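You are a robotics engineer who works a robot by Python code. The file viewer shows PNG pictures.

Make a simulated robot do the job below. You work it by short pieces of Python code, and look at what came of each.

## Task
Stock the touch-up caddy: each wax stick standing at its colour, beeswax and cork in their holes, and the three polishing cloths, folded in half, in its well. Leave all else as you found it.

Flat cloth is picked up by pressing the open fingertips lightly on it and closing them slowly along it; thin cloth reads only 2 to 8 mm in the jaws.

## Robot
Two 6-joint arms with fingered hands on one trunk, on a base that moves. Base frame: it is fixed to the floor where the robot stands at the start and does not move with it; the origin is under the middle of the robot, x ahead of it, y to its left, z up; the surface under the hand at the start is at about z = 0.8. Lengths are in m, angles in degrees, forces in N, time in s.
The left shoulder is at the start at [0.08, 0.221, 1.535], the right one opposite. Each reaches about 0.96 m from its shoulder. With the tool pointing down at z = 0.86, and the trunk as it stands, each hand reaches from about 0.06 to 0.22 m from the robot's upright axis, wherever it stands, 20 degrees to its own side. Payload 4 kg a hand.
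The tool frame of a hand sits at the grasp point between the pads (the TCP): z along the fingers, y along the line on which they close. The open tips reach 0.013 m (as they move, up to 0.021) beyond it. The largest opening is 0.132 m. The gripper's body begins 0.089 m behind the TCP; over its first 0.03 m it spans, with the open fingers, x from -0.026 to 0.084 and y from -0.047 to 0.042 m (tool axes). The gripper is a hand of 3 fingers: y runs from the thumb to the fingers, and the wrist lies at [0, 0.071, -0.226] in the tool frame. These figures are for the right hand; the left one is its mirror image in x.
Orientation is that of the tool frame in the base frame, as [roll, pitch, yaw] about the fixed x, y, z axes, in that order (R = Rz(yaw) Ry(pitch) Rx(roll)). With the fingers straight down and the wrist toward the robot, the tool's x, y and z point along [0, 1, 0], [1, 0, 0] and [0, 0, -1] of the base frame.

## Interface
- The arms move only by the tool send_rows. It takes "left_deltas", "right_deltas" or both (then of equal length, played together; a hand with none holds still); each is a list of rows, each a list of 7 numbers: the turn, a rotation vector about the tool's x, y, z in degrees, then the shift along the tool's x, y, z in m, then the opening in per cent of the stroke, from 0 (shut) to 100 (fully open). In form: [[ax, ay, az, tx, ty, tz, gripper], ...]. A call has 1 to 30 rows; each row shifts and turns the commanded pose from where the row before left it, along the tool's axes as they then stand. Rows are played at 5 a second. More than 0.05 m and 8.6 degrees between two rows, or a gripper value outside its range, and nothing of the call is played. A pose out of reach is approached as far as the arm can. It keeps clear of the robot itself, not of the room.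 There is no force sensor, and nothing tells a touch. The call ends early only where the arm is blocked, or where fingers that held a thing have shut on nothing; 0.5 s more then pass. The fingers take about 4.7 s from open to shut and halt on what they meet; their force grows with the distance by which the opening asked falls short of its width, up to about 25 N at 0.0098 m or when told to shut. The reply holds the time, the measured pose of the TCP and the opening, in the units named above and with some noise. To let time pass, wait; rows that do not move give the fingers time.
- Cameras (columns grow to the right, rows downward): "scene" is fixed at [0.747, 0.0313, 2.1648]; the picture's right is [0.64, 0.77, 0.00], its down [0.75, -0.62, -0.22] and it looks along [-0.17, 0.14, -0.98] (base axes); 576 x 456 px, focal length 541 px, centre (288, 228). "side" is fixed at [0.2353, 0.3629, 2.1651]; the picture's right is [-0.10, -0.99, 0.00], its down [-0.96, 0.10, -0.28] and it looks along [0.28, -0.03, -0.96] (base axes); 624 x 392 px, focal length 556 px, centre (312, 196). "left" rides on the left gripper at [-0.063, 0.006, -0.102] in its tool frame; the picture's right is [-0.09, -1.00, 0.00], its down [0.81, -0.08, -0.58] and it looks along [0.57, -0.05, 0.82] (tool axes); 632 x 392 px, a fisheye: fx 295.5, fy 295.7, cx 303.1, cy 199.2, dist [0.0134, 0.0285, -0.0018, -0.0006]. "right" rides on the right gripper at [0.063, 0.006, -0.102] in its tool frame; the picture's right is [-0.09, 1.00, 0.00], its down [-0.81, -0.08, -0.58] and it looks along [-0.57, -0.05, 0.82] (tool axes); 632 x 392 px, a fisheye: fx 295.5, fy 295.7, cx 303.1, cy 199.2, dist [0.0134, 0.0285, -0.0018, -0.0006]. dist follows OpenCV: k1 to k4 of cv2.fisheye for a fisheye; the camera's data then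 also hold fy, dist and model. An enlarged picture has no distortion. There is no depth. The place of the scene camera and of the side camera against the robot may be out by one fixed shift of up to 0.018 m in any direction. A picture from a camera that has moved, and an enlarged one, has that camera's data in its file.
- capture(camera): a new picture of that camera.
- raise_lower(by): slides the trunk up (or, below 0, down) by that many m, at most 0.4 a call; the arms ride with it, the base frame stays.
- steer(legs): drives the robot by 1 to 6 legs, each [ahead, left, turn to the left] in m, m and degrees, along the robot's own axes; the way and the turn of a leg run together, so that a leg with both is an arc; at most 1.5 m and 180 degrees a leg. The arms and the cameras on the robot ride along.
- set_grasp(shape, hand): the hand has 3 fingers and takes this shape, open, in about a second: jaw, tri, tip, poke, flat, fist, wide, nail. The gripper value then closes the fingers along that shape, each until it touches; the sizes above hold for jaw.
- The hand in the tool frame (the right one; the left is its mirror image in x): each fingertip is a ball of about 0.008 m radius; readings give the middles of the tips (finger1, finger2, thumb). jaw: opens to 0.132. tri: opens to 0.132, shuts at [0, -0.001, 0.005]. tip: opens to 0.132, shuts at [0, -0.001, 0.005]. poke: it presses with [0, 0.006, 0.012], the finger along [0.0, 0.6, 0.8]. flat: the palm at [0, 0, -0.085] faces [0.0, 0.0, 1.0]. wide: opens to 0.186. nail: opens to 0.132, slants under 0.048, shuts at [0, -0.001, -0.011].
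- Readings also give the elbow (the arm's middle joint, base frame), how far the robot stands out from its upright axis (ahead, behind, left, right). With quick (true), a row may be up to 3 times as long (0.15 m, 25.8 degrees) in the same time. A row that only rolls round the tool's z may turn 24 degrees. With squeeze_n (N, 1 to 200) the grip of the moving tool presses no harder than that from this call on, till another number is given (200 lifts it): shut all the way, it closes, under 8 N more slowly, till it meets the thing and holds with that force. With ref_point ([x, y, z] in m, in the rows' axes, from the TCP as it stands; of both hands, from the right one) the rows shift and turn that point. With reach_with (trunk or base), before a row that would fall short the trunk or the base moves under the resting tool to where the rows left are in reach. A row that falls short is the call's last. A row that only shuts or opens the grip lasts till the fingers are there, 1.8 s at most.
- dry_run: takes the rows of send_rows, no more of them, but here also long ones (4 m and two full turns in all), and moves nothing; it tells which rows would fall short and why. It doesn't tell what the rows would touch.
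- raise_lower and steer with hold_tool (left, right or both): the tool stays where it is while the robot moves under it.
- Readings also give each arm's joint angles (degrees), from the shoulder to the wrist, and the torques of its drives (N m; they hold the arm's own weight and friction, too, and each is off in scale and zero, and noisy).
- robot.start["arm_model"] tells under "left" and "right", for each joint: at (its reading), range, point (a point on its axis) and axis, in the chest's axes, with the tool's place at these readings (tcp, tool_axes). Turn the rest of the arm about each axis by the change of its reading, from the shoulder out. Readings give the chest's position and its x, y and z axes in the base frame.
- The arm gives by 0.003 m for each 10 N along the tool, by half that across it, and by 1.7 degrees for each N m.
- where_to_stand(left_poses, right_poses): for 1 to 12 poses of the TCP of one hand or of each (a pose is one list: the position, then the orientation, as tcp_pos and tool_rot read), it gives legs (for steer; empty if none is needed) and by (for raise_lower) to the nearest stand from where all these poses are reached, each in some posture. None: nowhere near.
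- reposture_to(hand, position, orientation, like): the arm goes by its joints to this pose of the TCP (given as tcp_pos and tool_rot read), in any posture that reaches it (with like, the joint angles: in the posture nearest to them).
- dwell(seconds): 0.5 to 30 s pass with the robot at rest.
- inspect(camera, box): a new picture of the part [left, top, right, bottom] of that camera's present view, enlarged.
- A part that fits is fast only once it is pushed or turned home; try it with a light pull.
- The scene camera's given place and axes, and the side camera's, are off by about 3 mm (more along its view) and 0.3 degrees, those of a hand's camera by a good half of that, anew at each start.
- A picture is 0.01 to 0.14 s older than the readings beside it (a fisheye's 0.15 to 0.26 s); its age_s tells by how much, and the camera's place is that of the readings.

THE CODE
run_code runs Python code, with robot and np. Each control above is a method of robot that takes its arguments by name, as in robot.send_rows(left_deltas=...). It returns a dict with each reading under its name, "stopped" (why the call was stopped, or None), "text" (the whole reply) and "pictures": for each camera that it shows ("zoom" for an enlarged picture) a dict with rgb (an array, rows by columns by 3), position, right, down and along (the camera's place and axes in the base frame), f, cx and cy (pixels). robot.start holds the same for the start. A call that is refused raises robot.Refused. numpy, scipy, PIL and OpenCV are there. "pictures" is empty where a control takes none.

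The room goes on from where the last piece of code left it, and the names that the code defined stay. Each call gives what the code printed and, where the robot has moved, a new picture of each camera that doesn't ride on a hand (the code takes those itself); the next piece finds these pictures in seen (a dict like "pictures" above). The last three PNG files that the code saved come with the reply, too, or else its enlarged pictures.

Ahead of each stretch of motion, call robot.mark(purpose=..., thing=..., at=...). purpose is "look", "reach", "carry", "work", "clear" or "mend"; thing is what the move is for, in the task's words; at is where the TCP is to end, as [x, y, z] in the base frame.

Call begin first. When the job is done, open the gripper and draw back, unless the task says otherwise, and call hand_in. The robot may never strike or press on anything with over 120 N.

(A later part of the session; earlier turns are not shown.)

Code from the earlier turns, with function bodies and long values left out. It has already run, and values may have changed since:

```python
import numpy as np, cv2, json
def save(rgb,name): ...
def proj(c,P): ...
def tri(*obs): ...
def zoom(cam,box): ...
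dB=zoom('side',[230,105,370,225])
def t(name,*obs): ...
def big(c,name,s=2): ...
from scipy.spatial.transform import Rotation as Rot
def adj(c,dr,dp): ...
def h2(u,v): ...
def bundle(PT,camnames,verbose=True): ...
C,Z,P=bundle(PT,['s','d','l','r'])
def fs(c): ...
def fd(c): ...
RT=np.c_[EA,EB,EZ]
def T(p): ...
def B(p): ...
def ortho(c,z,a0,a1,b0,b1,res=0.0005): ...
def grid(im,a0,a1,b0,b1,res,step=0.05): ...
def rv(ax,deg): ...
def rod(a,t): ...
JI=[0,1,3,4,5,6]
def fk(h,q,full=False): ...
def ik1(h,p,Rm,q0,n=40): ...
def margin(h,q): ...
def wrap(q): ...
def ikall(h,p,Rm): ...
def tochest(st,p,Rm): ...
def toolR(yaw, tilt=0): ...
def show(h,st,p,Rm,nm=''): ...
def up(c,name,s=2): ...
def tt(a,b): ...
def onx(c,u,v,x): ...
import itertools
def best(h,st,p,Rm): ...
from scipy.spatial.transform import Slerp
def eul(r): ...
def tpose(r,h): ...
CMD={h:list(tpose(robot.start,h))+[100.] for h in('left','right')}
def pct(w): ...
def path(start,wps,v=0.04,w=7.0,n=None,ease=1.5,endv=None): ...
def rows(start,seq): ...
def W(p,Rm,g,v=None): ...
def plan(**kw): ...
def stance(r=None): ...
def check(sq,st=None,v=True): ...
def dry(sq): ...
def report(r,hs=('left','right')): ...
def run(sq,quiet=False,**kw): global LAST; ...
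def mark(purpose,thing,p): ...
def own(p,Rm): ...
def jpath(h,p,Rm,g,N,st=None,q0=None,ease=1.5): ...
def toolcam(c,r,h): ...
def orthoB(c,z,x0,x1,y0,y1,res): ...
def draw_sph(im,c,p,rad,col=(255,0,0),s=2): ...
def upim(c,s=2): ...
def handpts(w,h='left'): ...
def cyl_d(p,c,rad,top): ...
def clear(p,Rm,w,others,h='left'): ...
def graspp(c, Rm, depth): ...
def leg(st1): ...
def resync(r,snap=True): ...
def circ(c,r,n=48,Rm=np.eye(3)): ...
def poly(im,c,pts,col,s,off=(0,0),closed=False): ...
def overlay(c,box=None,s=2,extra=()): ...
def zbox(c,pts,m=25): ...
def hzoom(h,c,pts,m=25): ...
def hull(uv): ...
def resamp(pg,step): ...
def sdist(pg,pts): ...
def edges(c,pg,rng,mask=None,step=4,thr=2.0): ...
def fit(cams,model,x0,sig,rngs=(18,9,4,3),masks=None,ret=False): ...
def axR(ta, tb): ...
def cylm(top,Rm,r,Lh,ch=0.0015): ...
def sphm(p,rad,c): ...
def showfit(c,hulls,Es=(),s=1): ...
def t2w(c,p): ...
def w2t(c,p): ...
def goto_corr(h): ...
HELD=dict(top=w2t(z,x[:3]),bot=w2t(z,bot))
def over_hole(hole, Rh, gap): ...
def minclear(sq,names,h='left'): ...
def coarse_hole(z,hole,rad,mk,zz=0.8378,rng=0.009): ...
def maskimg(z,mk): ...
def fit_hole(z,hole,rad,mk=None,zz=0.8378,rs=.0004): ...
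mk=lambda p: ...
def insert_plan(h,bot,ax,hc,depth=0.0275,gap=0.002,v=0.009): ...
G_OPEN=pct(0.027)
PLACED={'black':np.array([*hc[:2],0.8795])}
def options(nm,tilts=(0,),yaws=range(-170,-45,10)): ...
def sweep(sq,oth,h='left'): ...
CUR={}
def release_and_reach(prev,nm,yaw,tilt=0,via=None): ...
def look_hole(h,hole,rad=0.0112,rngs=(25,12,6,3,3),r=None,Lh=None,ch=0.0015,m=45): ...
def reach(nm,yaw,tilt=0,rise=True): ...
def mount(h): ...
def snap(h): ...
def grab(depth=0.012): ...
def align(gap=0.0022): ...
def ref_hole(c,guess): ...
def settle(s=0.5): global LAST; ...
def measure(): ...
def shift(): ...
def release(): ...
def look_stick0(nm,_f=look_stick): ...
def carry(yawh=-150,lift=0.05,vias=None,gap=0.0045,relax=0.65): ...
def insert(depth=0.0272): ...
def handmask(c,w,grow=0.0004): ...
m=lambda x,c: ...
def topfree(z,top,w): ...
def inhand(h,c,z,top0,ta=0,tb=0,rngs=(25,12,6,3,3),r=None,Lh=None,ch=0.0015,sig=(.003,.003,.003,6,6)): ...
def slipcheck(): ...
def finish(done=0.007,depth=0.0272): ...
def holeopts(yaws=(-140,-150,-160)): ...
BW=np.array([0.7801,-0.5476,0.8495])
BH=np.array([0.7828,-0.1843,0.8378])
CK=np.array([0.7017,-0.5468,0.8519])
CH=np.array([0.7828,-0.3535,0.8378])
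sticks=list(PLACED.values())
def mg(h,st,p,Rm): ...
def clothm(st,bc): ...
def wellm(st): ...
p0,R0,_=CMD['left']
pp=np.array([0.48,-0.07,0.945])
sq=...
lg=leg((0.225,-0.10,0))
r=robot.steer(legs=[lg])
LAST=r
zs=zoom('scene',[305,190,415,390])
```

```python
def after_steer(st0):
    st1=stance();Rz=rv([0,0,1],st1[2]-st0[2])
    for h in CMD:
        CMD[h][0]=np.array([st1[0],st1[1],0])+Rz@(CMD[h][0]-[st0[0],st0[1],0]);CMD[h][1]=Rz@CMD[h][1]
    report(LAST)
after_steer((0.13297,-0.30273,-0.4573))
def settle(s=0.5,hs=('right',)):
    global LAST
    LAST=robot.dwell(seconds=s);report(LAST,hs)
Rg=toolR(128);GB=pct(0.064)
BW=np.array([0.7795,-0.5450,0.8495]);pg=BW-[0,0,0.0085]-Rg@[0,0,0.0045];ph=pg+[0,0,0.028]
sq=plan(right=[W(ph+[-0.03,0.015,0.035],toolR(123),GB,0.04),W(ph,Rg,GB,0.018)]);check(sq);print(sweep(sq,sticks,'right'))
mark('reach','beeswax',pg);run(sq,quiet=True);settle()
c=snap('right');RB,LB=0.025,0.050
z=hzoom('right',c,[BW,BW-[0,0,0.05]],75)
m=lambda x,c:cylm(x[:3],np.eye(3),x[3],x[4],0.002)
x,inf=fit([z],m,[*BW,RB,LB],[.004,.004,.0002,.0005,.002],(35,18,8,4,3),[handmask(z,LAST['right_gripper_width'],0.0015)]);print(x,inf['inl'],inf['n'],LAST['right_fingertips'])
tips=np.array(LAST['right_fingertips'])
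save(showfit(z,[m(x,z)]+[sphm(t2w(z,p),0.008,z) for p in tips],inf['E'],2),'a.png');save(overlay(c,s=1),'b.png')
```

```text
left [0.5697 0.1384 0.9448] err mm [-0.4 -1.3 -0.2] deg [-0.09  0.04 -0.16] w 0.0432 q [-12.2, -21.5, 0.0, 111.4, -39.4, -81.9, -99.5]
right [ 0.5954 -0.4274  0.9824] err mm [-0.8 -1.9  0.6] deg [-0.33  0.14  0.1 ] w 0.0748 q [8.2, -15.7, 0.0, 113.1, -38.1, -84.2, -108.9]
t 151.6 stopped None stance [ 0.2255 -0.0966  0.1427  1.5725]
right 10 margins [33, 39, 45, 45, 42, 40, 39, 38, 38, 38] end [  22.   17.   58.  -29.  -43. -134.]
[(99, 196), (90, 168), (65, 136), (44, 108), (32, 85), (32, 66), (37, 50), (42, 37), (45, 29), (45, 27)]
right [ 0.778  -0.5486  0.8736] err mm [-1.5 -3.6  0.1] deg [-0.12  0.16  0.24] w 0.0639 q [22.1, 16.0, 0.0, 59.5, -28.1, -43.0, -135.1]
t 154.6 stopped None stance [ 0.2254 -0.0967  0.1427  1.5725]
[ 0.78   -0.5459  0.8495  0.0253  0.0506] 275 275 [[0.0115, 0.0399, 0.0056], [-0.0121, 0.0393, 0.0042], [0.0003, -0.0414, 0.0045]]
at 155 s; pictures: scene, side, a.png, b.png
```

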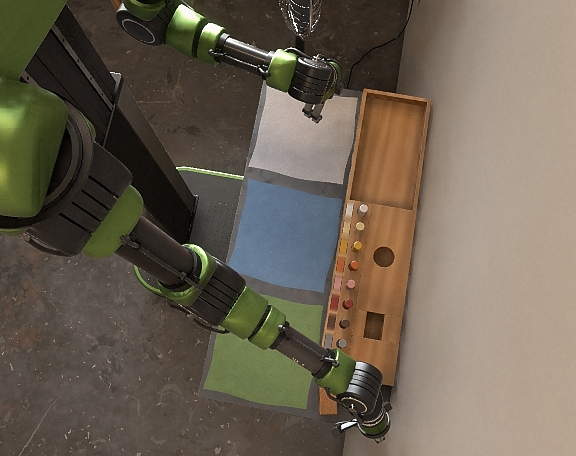

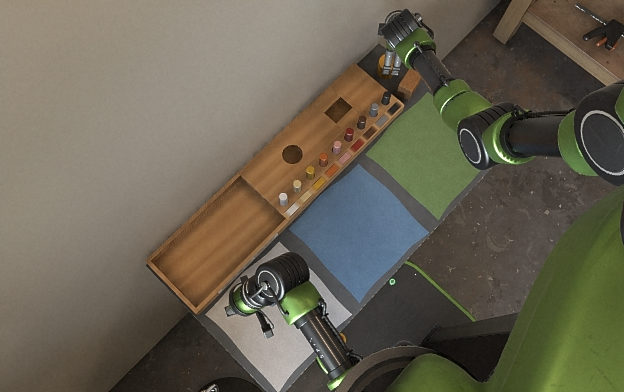

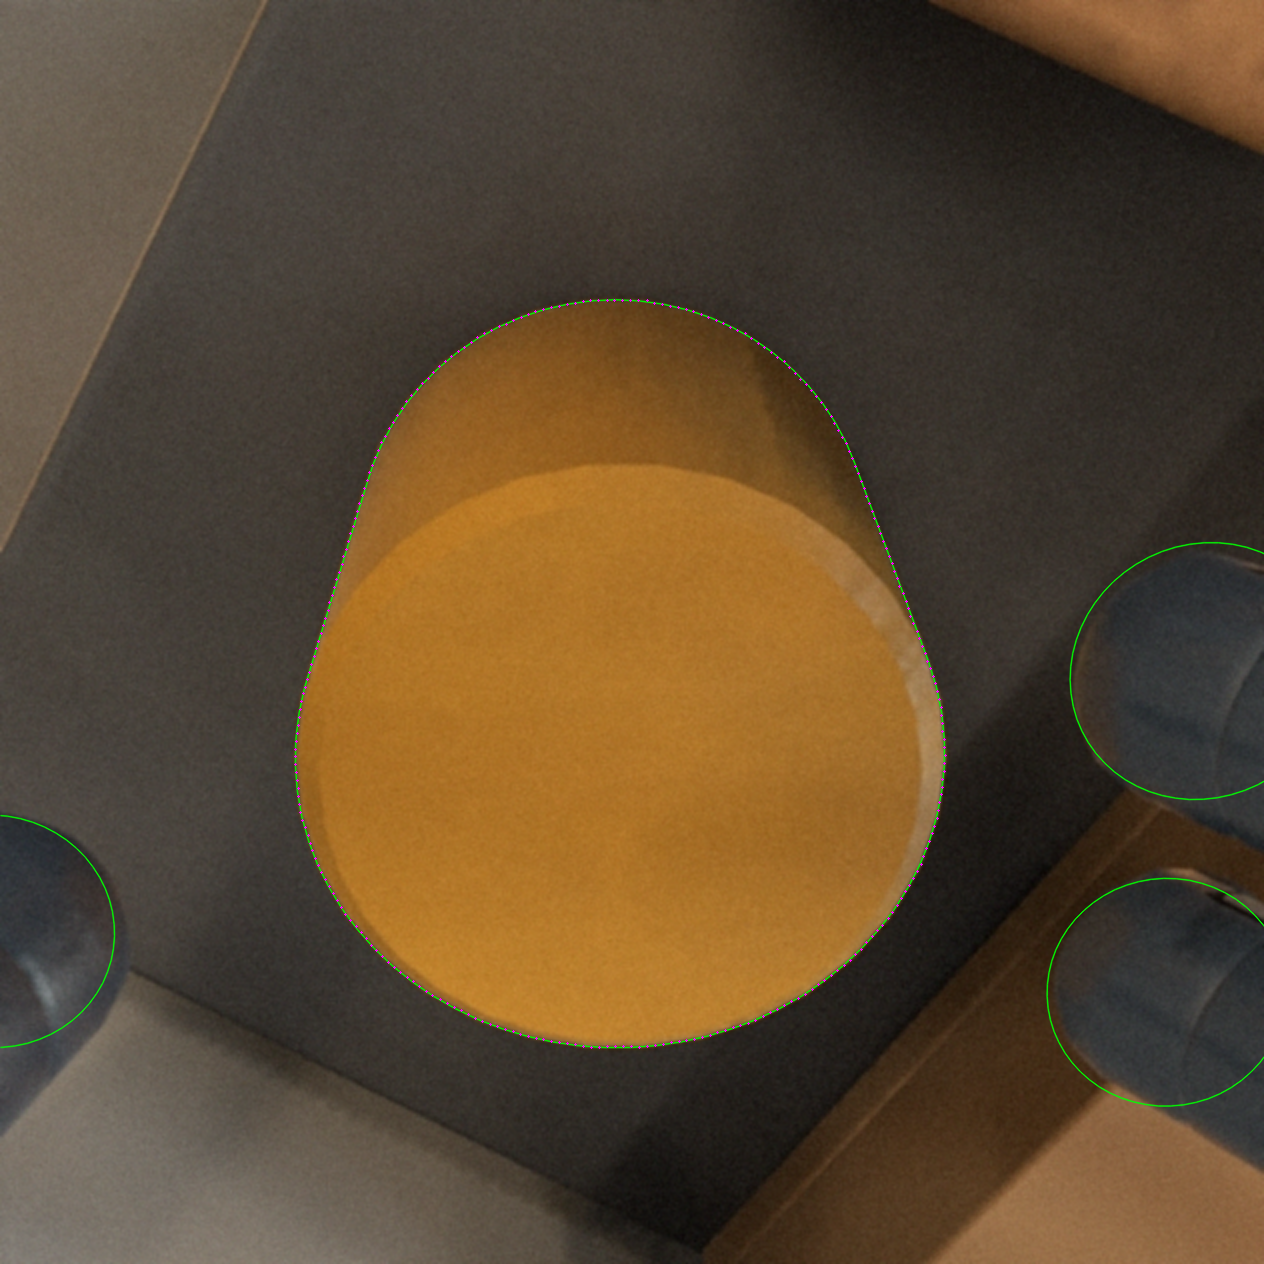

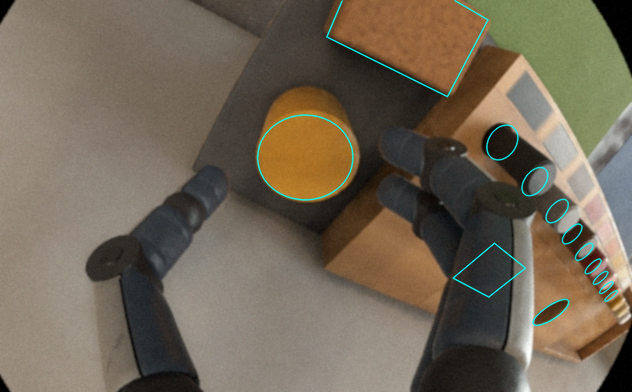

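```python
CMD['right'][0]=CMD['right'][0]+np.array([-0.0013,-0.0032,0])
RB,LB=0.0253,0.0506;BW=x[:3].copy()
zc_=hzoom('right',c,[CK+[0.02,0.03,0],CK+[0.03,-0.03,0]],40)
pg=BW-[0,0,0.009]-Rg@[0,0.0013,0.0045]-goto_corr('right')*0.5
sq=plan(right=[W(pg,Rg,GB,0.012)]);sq['right']+=[(pg,Rg,0.)]*2
mark('reach','beeswax',pg);run(sq,squeeze_n=14);print(LAST['right_fingertips'])
def wax_fit(rngs=(25,12,6,3,3),top0=None,pts=()):
    c=snap('right');top=t2w(c,HELD['top']) if top0 is None else top0
    z=hzoom('right',c,[top,top-[0,0,0.05],*pts],85);hm=handmask(z,LAST['right_gripper_width'],0.001)
    m=lambda x,c:cylm(x[:3],axR(x[3],x[4]),RB,LB,0.002)
    x,inf=fit([z],m,[*top,0,0],[.003,.003,.002,4,4],rngs,[hm]);ax=axR(x[3],x[4])[:,2];bot=x[:3]-ax*LB
    print('top',x[:3],'lean',x[3:],'bottom',bot,inf['inl'],inf['n'],'tool',np.round(w2t(z,x[:3])*1000,1),np.round(w2t(z,bot)*1000,1))
    HELD.update(top=w2t(z,x[:3]),bot=w2t(z,bot));return z,bot,ax,m(x,z),inf['E']
z,bot,ax,hl,E=wax_fit(top0=BW);save(showfit(z,[hl],E),'a.png')
```

```text
right [ 0.781  -0.5478  0.8452] err mm [ 0.1 -1.1  0.2] deg [-0.12  0.16  0.24] w 0.0435 q [21.9, 19.1, 0.0, 49.8, -32.2, -37.4, -129.6]
t 157.7 stopped None stance [ 0.2254 -0.0967  0.1427  1.5725]
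[[0.012, 0.0297, 0.0043], [-0.0113, 0.0304, 0.0049], [0.0, -0.0285, 0.003]]
top [ 0.781  -0.5468  0.8504] lean [-0.508   0.5391] bottom [ 0.7814 -0.5472  0.7998] 211 211 tool [-0.7  1.9 -5.5] [-0.8  1.2 45.1]
at 158 s; pictures: scene, side, a.png
```

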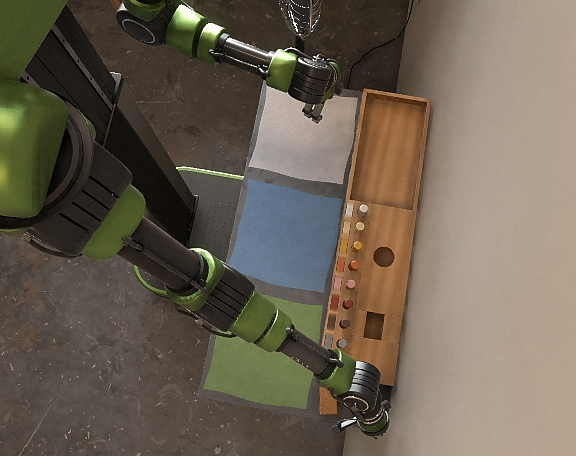

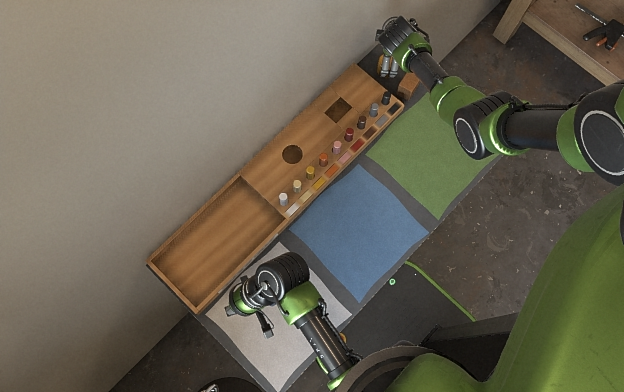

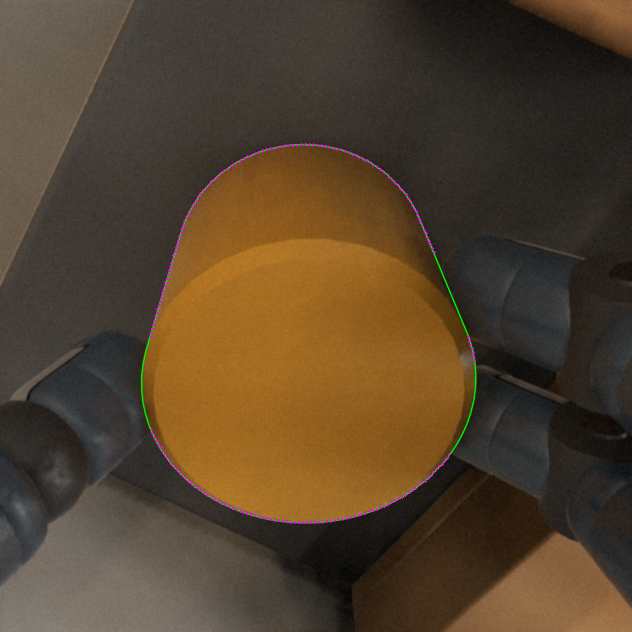

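```python
p0=CMD['right'][0];Rh=toolR(128);axt=HELD['top']-HELD['bot'];axt/=np.linalg.norm(axt)
Rh=Rot.align_vectors([[0,0,1.]],[Rh@axt])[0].as_matrix()@Rh
ph=over_hole(BH,Rh,0.009)
sq=plan(right=[W(p0+[0,0,0.045],Rg,0,0.022),W(p0+[0,0.025,0.064],Rg,0,0.03),W([0.782,-0.36,0.912],Rh,0,0.04),W(ph+[0,-0.012,0.010],Rh,0,0.035),W(ph,Rh,0,0.008)])
check(sq);print([tuple(np.round(np.array(clear(p,Rm,0.045,sticks,'right'))*1000).astype(int).tolist()) for p,Rm,g in sq['right']]);print(np.array([p+Rm@HELD['bot'] for p,Rm,g in sq['right']])[:7])
mark('carry','beeswax',ph-[0,0,0.036]);run(sq,quiet=True);settle();print(LAST['right_fingertips'])
def wax_measure():
    z,bot,ax,hl,E=wax_fit(pts=[BH]);pg_=hull(proj(z,B(hl)));hm=handmask(z,LAST['right_gripper_width'],0.001);mk=lambda p:(sdist(pg_,p)<5)|hm(p)
    y,inf=fit_hole(z,BH,0.0263,mk,rs=0.0002);hc=np.array([y[0],y[1],0.8378]);print('hole',y,inf['inl'],inf['n'],'off',np.round((bot-hc)*1000,1))
    save(showfit(z,[hl,circ(hc,y[2])],E+inf['E'],2),'a.png');CUR.update(bot=bot,ax=ax,hc=hc,off=bot-hc,z=z)
wax_measure()
```

```text
right 16 margins [42, 38, 36, 37, 40, 45, 50, 52, 50, 47, 45, 43, 43, 43, 43, 44] end [-23.  18.  60. -40. -71. -94.]
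[(45, 27), (51, 27), (57, 27), (49, 27), (36, 27), (38, 27), (37, 26), (36, 26), (35, 25), (35, 25), (35, 25), (35, 24), (31, 24), (29, 24), (28, 24), (27, 24)]
[[ 0.7808 -0.5453  0.8075]
 [ 0.7808 -0.5453  0.8271]
 [ 0.7808 -0.545   0.8466]
 [ 0.7808 -0.5208  0.8638]
 [ 0.7808 -0.4889  0.8653]
 [ 0.7809 -0.45    0.8662]
 [ 0.7811 -0.4085  0.8667]]
right [ 0.7829 -0.1854  0.8914] err mm [-0.5  0.7 -0.5] deg [-0.08  0.06  0.14] w 0.0435 q [-23.2, 17.1, 0.0, 61.2, -40.1, -71.8, -94.2]
t 161.9 stopped None stance [ 0.2254 -0.0967  0.1427  1.5725]
[[0.012, 0.0297, 0.0043], [-0.0113, 0.0304, 0.0049], [0.0, -0.0285, 0.003]]
top [ 0.7832 -0.1845  0.8959] lean [0.4073 0.2282] bottom [ 0.7828 -0.1847  0.8453] 199 203 tool [-1.   1.8 -5. ] [-0.8  1.1 45.6]
hole [ 0.7846 -0.1874  0.0264] 76 76 off [-1.8  2.7  7.5]
at 162 s; pictures: scene, side, a.png
```

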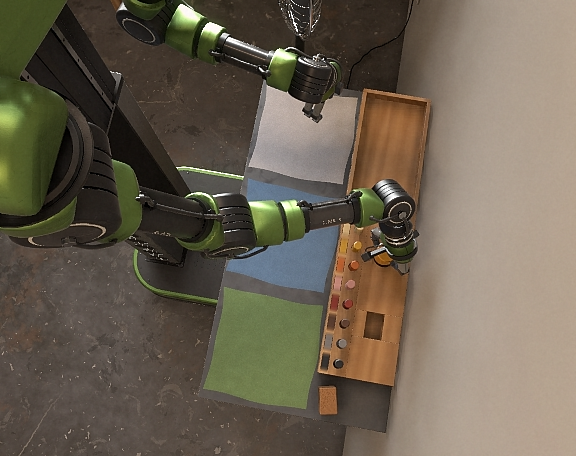

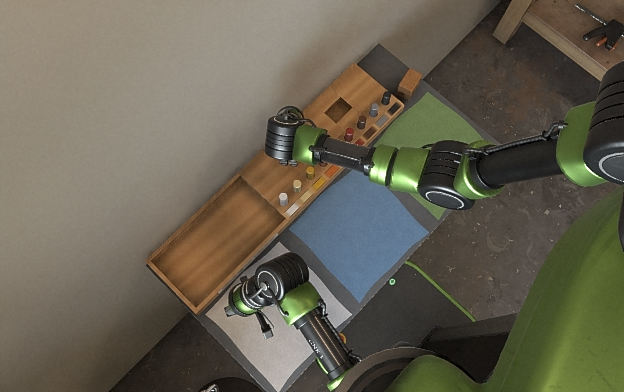

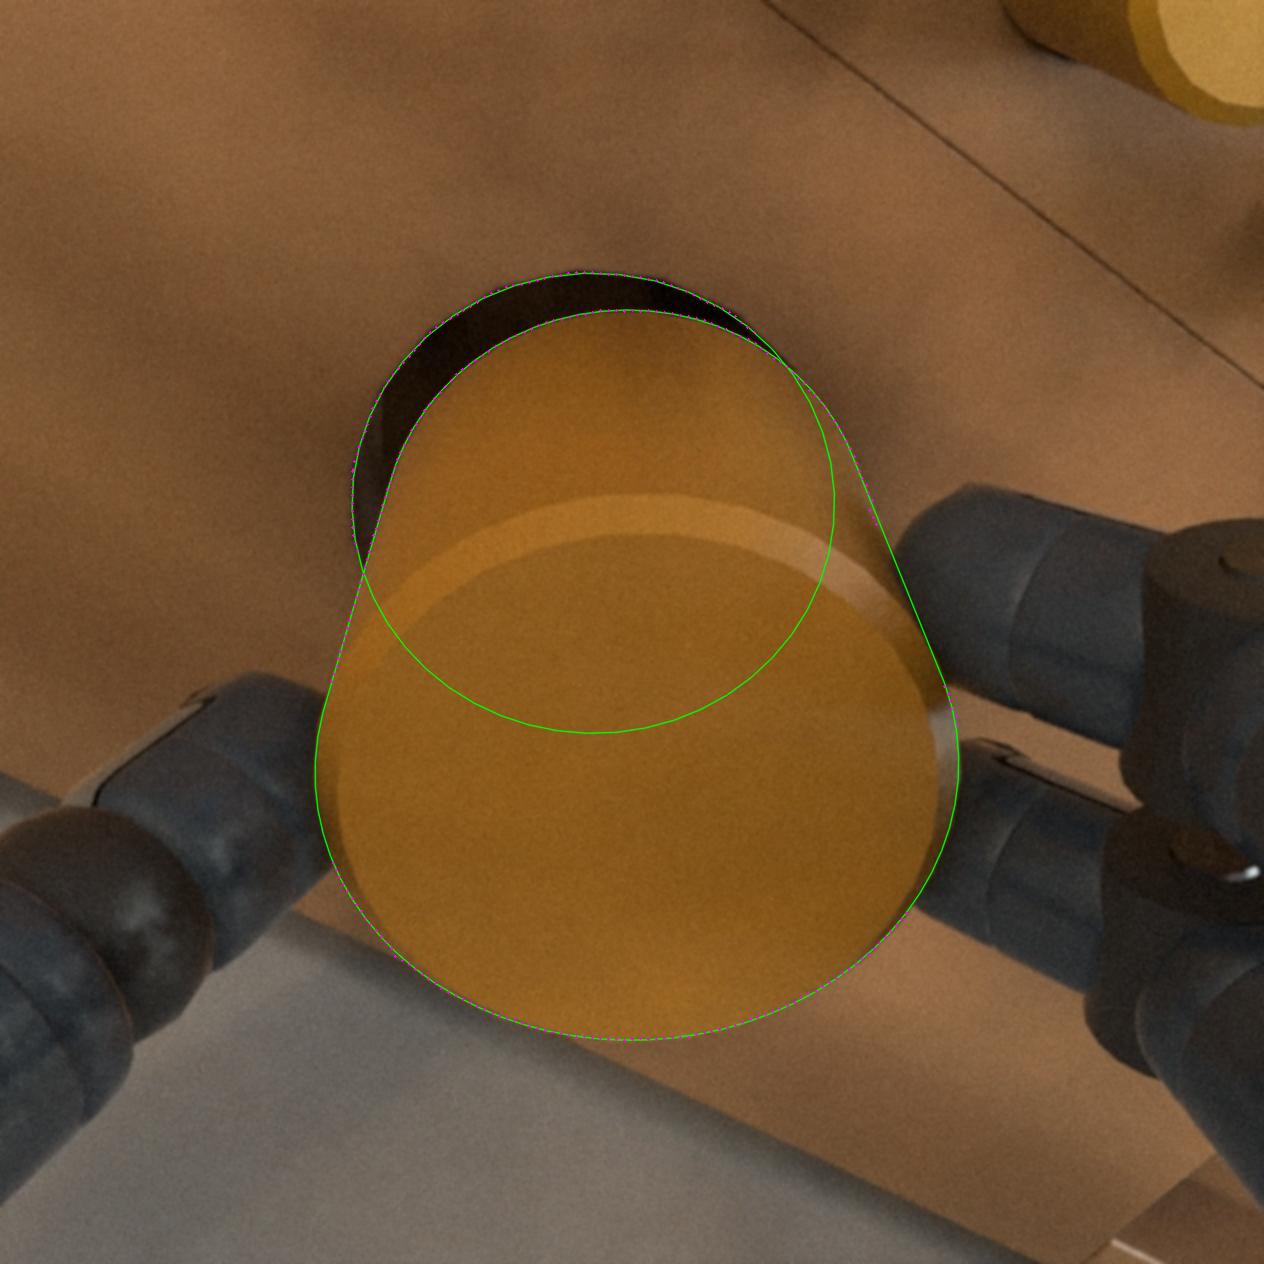

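```python
p0,R0,_=CMD['right'];d=CUR['off'];p1=p0-d+[0,0,0.0035];BH=CUR['hc'].copy()
mark('carry','beeswax',p1-[0,0,0.031]);run({'right':[((p0+p1)/2,R0,0.),(p1,R0,0.)]},quiet=True);settle();wax_measure()
```

```text
right [ 0.7852 -0.1889  0.8867] err mm [-0.1 -0.1 -1.2] deg [-0.08  0.06  0.14] w 0.0435 q [-22.7, 17.5, 0.0, 59.8, -40.3, -70.7, -93.9]
t 164.0 stopped None stance [ 0.2254 -0.0967  0.1427  1.5725]
top [ 0.7853 -0.1878  0.8914] lean [0.4377 0.09  ] bottom [ 0.7849 -0.1879  0.8408] 202 208 tool [-0.9  1.8 -5.1] [-0.8  1.2 45.5]
hole [ 0.7846 -0.1872  0.0264] 75 75 off [ 0.4 -0.8  3. ]
at 164 s; pictures: scene, side, a.png
```

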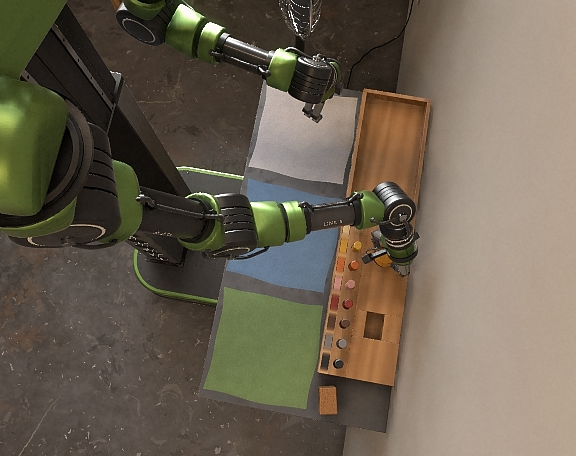

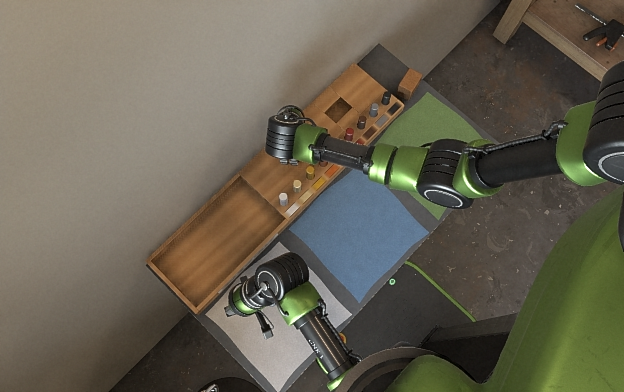

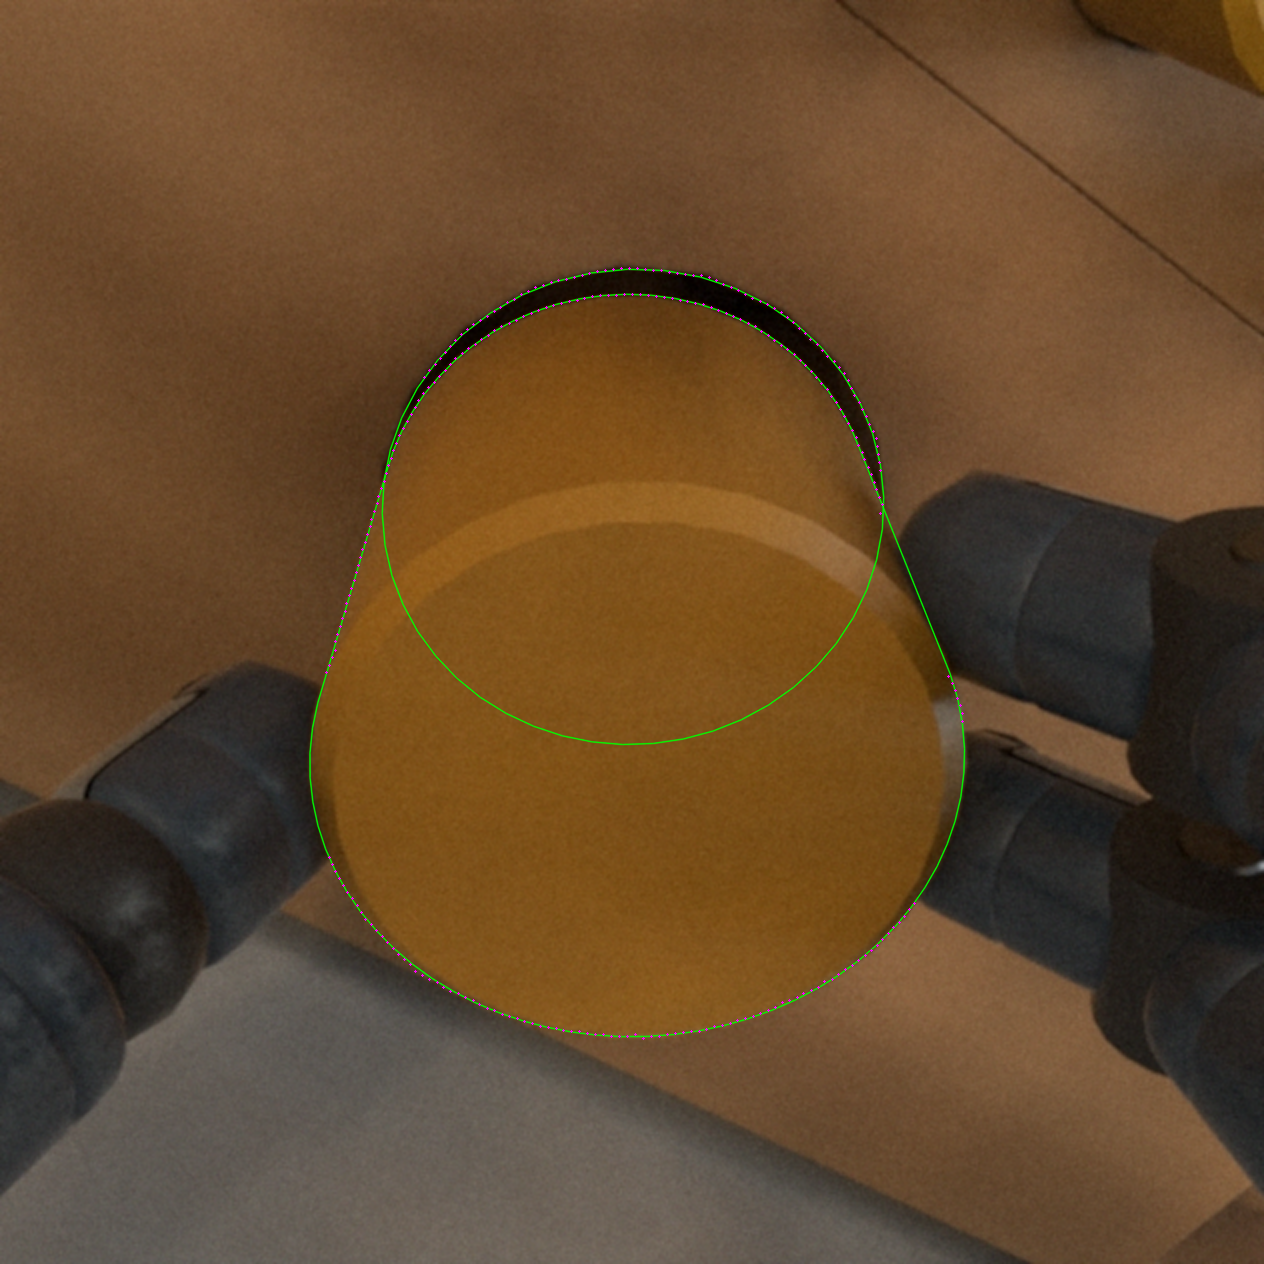

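```python
p0,R0,_=CMD['right'];d=CUR['off'];pe=p0-d;ax=CUR['ax']
run({'right':[(pe+ax*zz,R0,0.) for zz in (0.002,0.0008,-0.0015,-0.004,-0.007)]})
def wax_slip():
    c=snap('right');top=t2w(c,HELD['top']);bot=t2w(c,HELD['bot']);z=hzoom('right',c,[top,bot],85)
    save(showfit(z,[cylm(top,Rot.align_vectors([top-bot],[[0,0,1]])[0].as_matrix(),RB,LB,0.002)]),'c.png');print(top,bot,LAST['right_joint torques'])
wax_slip()
bh=T(P['bh']);uv=proj(fd(dB),B(bh))[0].astype(int);im=cv2.resize(np.clip(dB['rgb'][uv[1]-50:uv[1]+50,uv[0]-50:uv[0]+50]*1.8,0,255).astype(np.uint8),None,fx=6,fy=6,interpolation=cv2.INTER_CUBIC)
for zz,col in((0.8378,(0,255,0)),(0.81,(0,255,255))): poly(im,fd(dB),circ([bh[0],bh[1],zz],0.0262),col,6,uv-50)
save(im,'b.png')
```

```text
right [ 0.7845 -0.1882  0.8773] err mm [-0.3 -0.1 -0.6] deg [-0.14  0.14  0.14] w 0.0435 q [-22.8, 18.1, 0.0, 57.3, -40.8, -69.3, -92.5]
t 165.3 stopped None stance [ 0.2254 -0.0967  0.1427  1.5725]
[ 0.7846 -0.1872  0.882 ] [ 0.7842 -0.1873  0.8314] [-0.12, 16.17, 1.0, 6.47, -0.61, 0.08, -0.04]
at 165 s; pictures: scene, side, c.png, b.png
```

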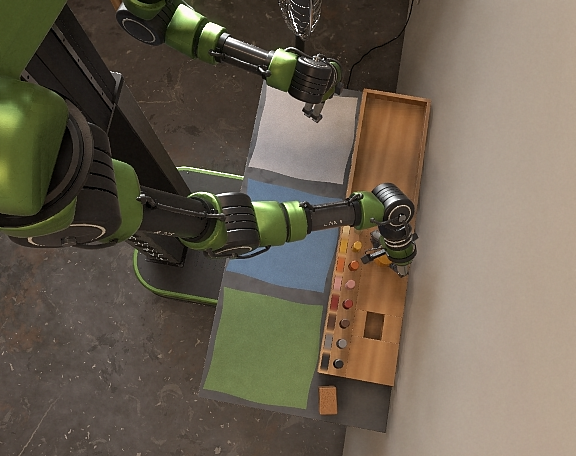

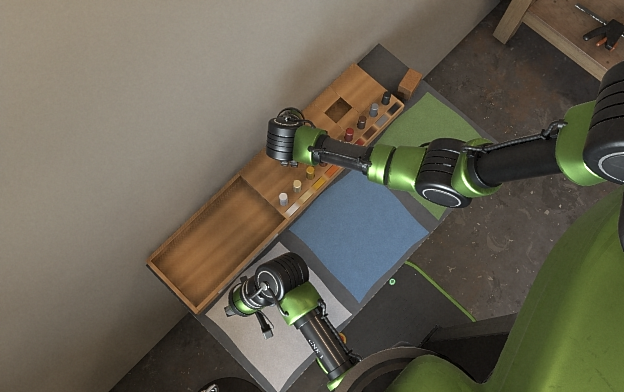

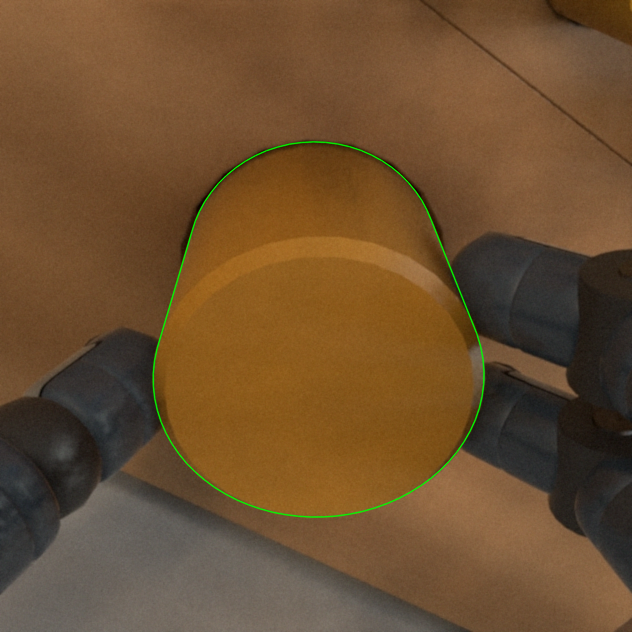

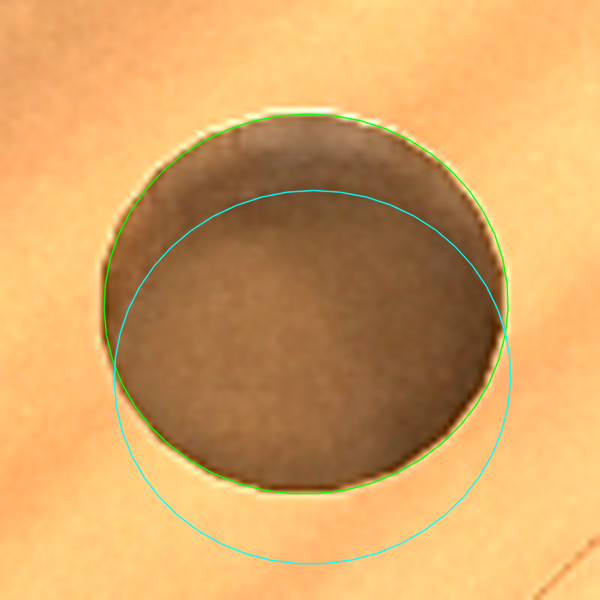

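```python
run({'right':[(pe-ax*zz,R0,0.) for zz in (0.012,0.019,0.025,0.0275)]});wax_slip()
p0,R0,_=CMD['right'];assert abs(tpose(LAST,'right')[0][2]-p0[2])<0.002
mark('clear','beeswax',p0+[0,0,0.03]);run({'right':[(p0,R0,pct(0.058))]},quiet=True)
CK=np.array([0.7022,-0.5455,0.8519]);GC=pct(0.076)
Rg=toolR(101.8)@rv([0,1,0],0);Rg=rv([np.cos(np.radians(101.8)),np.sin(np.radians(101.8)),0],-7)@toolR(101.8)
pg=CK-[0,0,0.010]-Rg@[0,0,0.0045];ph=pg+[0,0,0.03]
sl=Slerp([0,1],Rot.from_matrix([R0,Rg]))
sq=plan(right=[W(p0+[0,0,0.03],R0,pct(0.058),0.02),W(p0+[-0.004,-0.03,0.053],sl(0.05).as_matrix(),pct(0.06),0.03),W([0.745,-0.37,0.922],sl(0.55).as_matrix(),GC,0.045),W(ph+[0.004,0.02,0.028],Rg,GC,0.04),W(ph,Rg,GC,0.016)])
check(sq);print(sweep(sq,sticks,'right'),Rg[:,2])
mark('reach','cork',pg);run(sq,quiet=True);settle()
c=snap('right');z=hzoom('right',c,[CK,CK-[0,0,0.05]],100)
def boxm(top,Rm,dims,rr=0.002):
    a,b,hh=dims;pts=[];t_=np.linspace(0,np.pi/2,5)
    for sa,sb,sz in itertools.product((-1,1),(-1,1),(0,1)):
        cc=np.array([sa*(a/2-rr),sb*(b/2-rr),-rr if sz==0 else -hh+rr])
        for u in t_:
            for v_ in t_: pts.append(cc+rr*np.array([sa*np.cos(u)*np.cos(v_),sb*np.sin(u)*np.cos(v_),(1 if sz==0 else -1)*np.sin(v_)]))
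    return np.array(pts)@Rm.T+top
m=lambda x,c:boxm(x[:3],rv([0,0,1],x[3]),x[4:7])
x,inf=fit([z],m,[*CK,11.8,0.04,0.06,0.053],[.004,.004,.0003,2,.001,.001,.002],(35,18,8,4,3),[handmask(z,LAST['right_gripper_width'],0.0015)]);print(x,inf['inl'],inf['n'])
save(showfit(z,[m(x,z)],inf['E'],2),'a.png')
```

```text
right [ 0.7842 -0.188   0.8564] err mm [-0.5  0.2 -1. ] deg [-0.14  0.14  0.14] w 0.0435 q [-22.8, 20.0, 0.0, 50.7, -42.1, -65.8, -89.1]
t 166.5 stopped None stance [ 0.2254 -0.0967  0.1427  1.5725]
[ 0.7843 -0.1868  0.8612] [ 0.7839 -0.1869  0.8106] [-0.24, 16.24, 0.88, 6.79, -0.64, 0.04, -0.06]
right 14 margins [48, 45, 42, 42, 42, 42, 44, 46, 49, 52, 55, 58, 60, 61] end [  25.    4.   75.  -35.  -54. -109.]
[(20, 22), (23, 22), (27, 24), (31, 31), (32, 44), (31, 60), (28, 74), (26, 88), (22, 102), (18, 114), (16, 121), (19, 124), (21, 125), (20, 125)] [ 0.1193  0.0249 -0.9925]
right [ 0.7019 -0.5459  0.8772] err mm [ 0.2 -0.3  0.8] deg [-0.24  0.15  0.12] w 0.0755 q [24.7, 3.4, 0.0, 76.3, -35.0, -54.1, -109.5]
t 172.0 stopped None stance [ 0.2254 -0.0967  0.1427  1.5725]
[ 0.7033 -0.5453  0.852  11.8507  0.0406  0.0616  0.0565] 253 255
at 172 s; pictures: scene, side, c.png, a.png
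```

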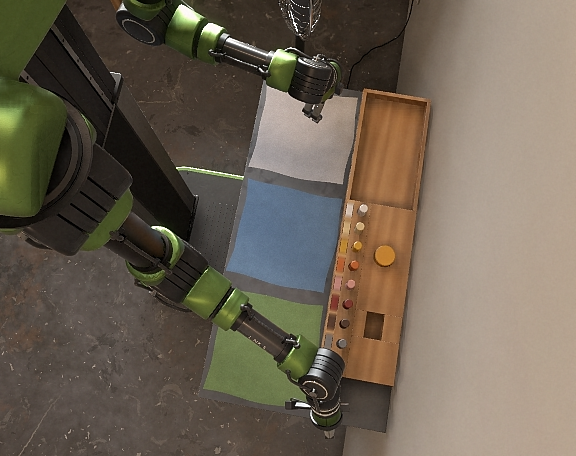

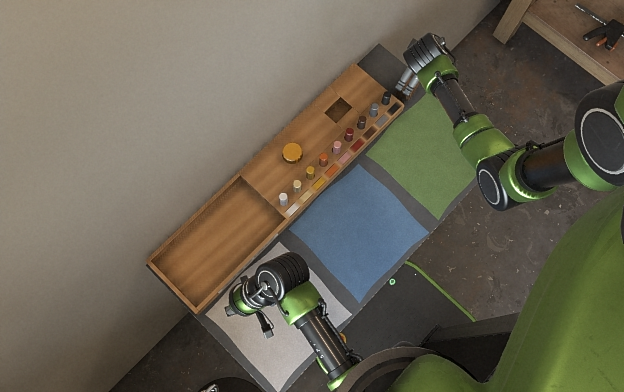

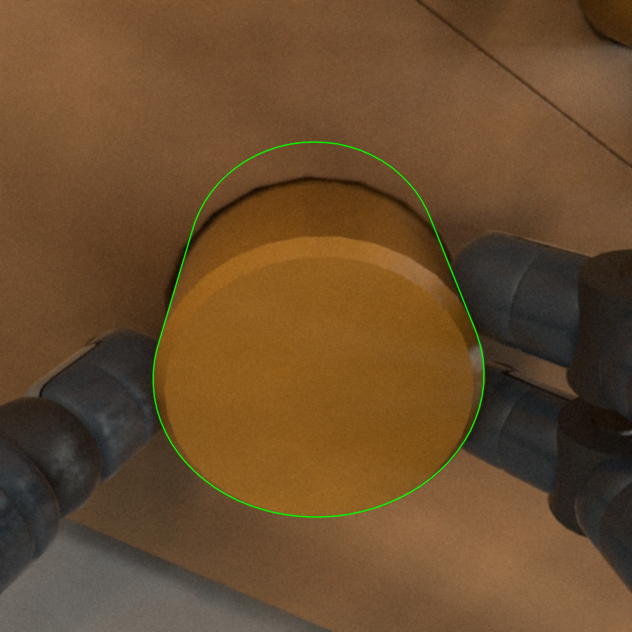

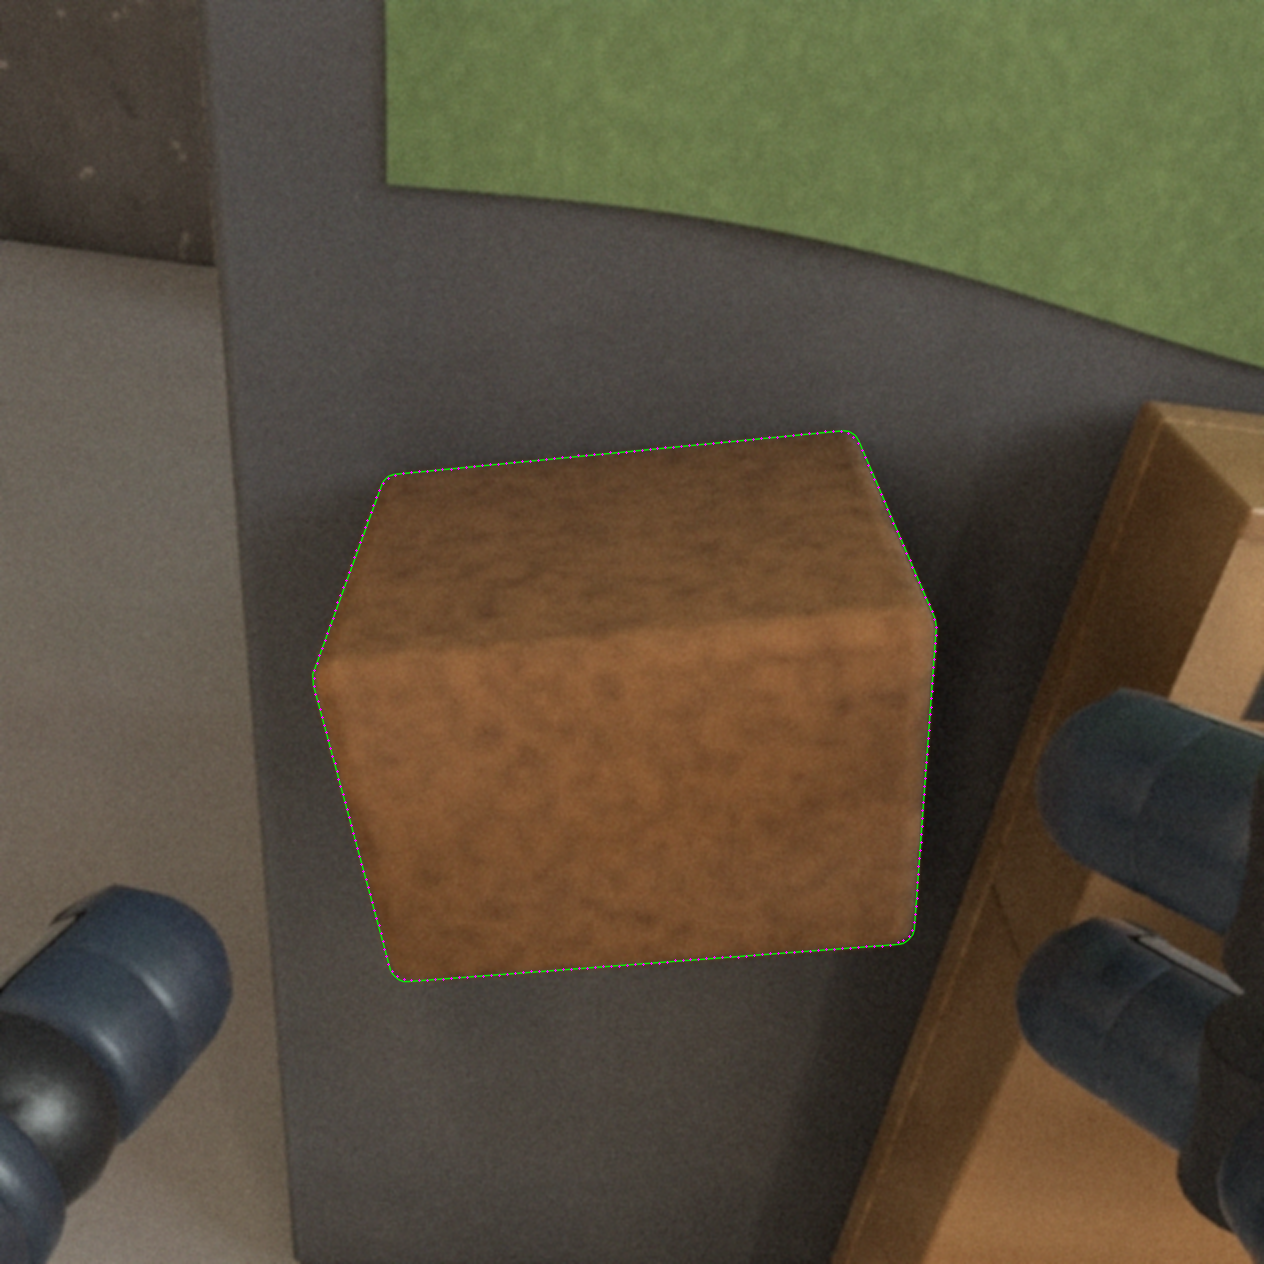

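```python
m=lambda x,c:boxm(np.array([x[0],x[1],0.7988+x[5]]),rv([0,0,1],x[2]),x[3:6])
x,inf=fit([z],m,[0.7025,-0.5453,11.85,0.04,0.0605,0.0555],[.004,.004,2,.001,.001,.002],(10,5,3),[handmask(z,LAST['right_gripper_width'],0.0015)]);print(x,inf['inl'],inf['n'])
CD=x[3:6].copy();CK=np.array([x[0],x[1],0.7988+x[5]]);cy=x[2]
pg=CK-[0,0,0.011]-Rg@[0,0.0002,0.0045]-goto_corr('right')*0.5
sq=plan(right=[W(pg,Rg,GC,0.012)]);sq['right']+=[(pg,Rg,0.)]*2
mark('reach','cork',pg);run(sq,squeeze_n=12);print(LAST['right_fingertips'])
def cork_fit(top0=None,R0=None,pts=()):
    c=snap('right');top=t2w(c,HELD['top']) if top0 is None else top0;Rb=RT.T@c['Rt']@HELD['R'] if R0 is None else R0
    z=hzoom('right',c,[top,top-[0,0,0.055],*pts],105);hm=handmask(z,LAST['right_gripper_width'],0.001)
    m=lambda x,c:boxm(x[:3],Rot.from_rotvec(np.radians(x[3:6])).as_matrix()@Rb,CD)
    x,inf=fit([z],m,[*top,0,0,0],[.003,.003,.002,4,4,4],(25,12,6,3,3),[hm]);Rn=Rot.from_rotvec(np.radians(x[3:6])).as_matrix()@Rb;bot=x[:3]-Rn[:,2]*CD[2]
    print('top',x[:3],'rot',np.round(np.degrees(Rot.from_matrix(Rn).as_rotvec()),2),'bottom',bot,inf['inl'],inf['n'],'tool',np.round(w2t(z,x[:3])*1000,1),np.round(w2t(z,bot)*1000,1))
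    HELD.update(top=w2t(z,x[:3]),bot=w2t(z,bot),R=z['Rt'].T@RT@Rn);return z,bot,Rn,m(x,z),inf['E']
z,bot,Rn,hl,E=cork_fit(CK,rv([0,0,1],cy));save(showfit(z,[hl],E),'c.png')
assert 0.05<LAST['right_gripper_width']<0.064
Rh=Rot.from_matrix(Rn.T@Rg).as_matrix();CH=np.array([0.7846,-0.3570,0.8378]);ph=over_hole(CH,Rh,0.007);p0=CMD['right'][0];sl=Slerp([0,1],Rot.from_matrix([Rg,Rh]))
sq=plan(right=[W(p0+[0.003,0,0.042],Rg,0,0.022),W([0.755,-0.53,0.912],sl(0.3).as_matrix(),0,0.03),W([0.78,-0.46,0.914],sl(0.8).as_matrix(),0,0.04),W(ph+[0,-0.012,0.010],Rh,0,0.035),W(ph,Rh,0,0.008)])
check(sq);print([tuple(np.round(np.array(clear(p,Rm,0.058,sticks,'right'))*1000).astype(int).tolist()) for p,Rm,g in sq['right']]);print(np.array([p+Rm@HELD['bot'] for p,Rm,g in sq['right']]))
mark('carry','cork',ph-[0,0,0.034]);run(sq,quiet=True);settle()
def rect(c0,yaw,da,db): return np.array([[sa*da/2,sb*db/2,0] for sa,sb in((-1,-1),(-1,1),(1,1),(1,-1))])@rv([0,0,1],yaw).T+c0
z,bot,Rn,hl,E=cork_fit(pts=[CH]);save(showfit(z,[hl,rect(CH,0,0.0437,0.0626)],E,2),'a.png')
```

```text
[ 0.7019 -0.5455 11.8478  0.0399  0.0605  0.0554] 254 255
right [ 0.7019 -0.5456  0.8479] err mm [0.6 0.  0.7] deg [-0.24  0.15  0.12] w 0.0558 q [24.7, 5.0, 0.0, 69.1, -37.6, -49.6, -105.4]
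t 174.7 stopped None stance [ 0.2254 -0.0967  0.1427  1.5725]
[[0.0126, 0.0357, 0.0044], [-0.0116, 0.0357, 0.0041], [0.0005, -0.0362, 0.0033]]
top [ 0.7022 -0.5461  0.8549] rot [-0.45 -0.3  11.79] bottom [ 0.7025 -0.5465  0.7995] 209 215 tool [-0.5  0.4 -7.4] [ 5.9  0.1 47.6]
right 12 margins [64, 61, 58, 55, 51, 46, 41, 37, 35, 35, 36, 36] end [ -4.  14.  65. -41. -79. -76.]
[(20, 125), (24, 124), (32, 120), (35, 90), (37, 65), (43, 46), (48, 38), (49, 34), (51, 32), (47, 32), (46, 32), (46, 32)]
[[ 0.7013 -0.5457  0.8079]
 [ 0.7025 -0.5457  0.8288]
 [ 0.7072 -0.5452  0.8457]
 [ 0.7364 -0.538   0.8596]
 [ 0.7604 -0.5231  0.8646]
 [ 0.7754 -0.4835  0.8659]
 [ 0.781  -0.4436  0.8656]
 [ 0.7834 -0.4025  0.8615]
 [ 0.7846 -0.3725  0.856 ]
 [ 0.7846 -0.3623  0.8512]
 [ 0.7846 -0.3574  0.8466]
 [ 0.7846 -0.357   0.8448]]
right [ 0.7853 -0.3567  0.8925] err mm [ 0.3  0.7 -0.2] deg [-0.18 -0.05  0.17] w 0.0558 q [-3.9, 13.2, 0.0, 66.5, -40.8, -79.4, -75.9]
t 178.0 stopped None stance [ 0.2254 -0.0967  0.1427  1.5725]
top [ 0.7857 -0.3573  0.8995] rot [0.16 0.08 0.05] bottom [ 0.7856 -0.3571  0.8441] 193 197 tool [-0.6  0.3 -7.3] [ 6.  -0.  47.7]
at 178 s; pictures: scene, side, c.png, a.png
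```

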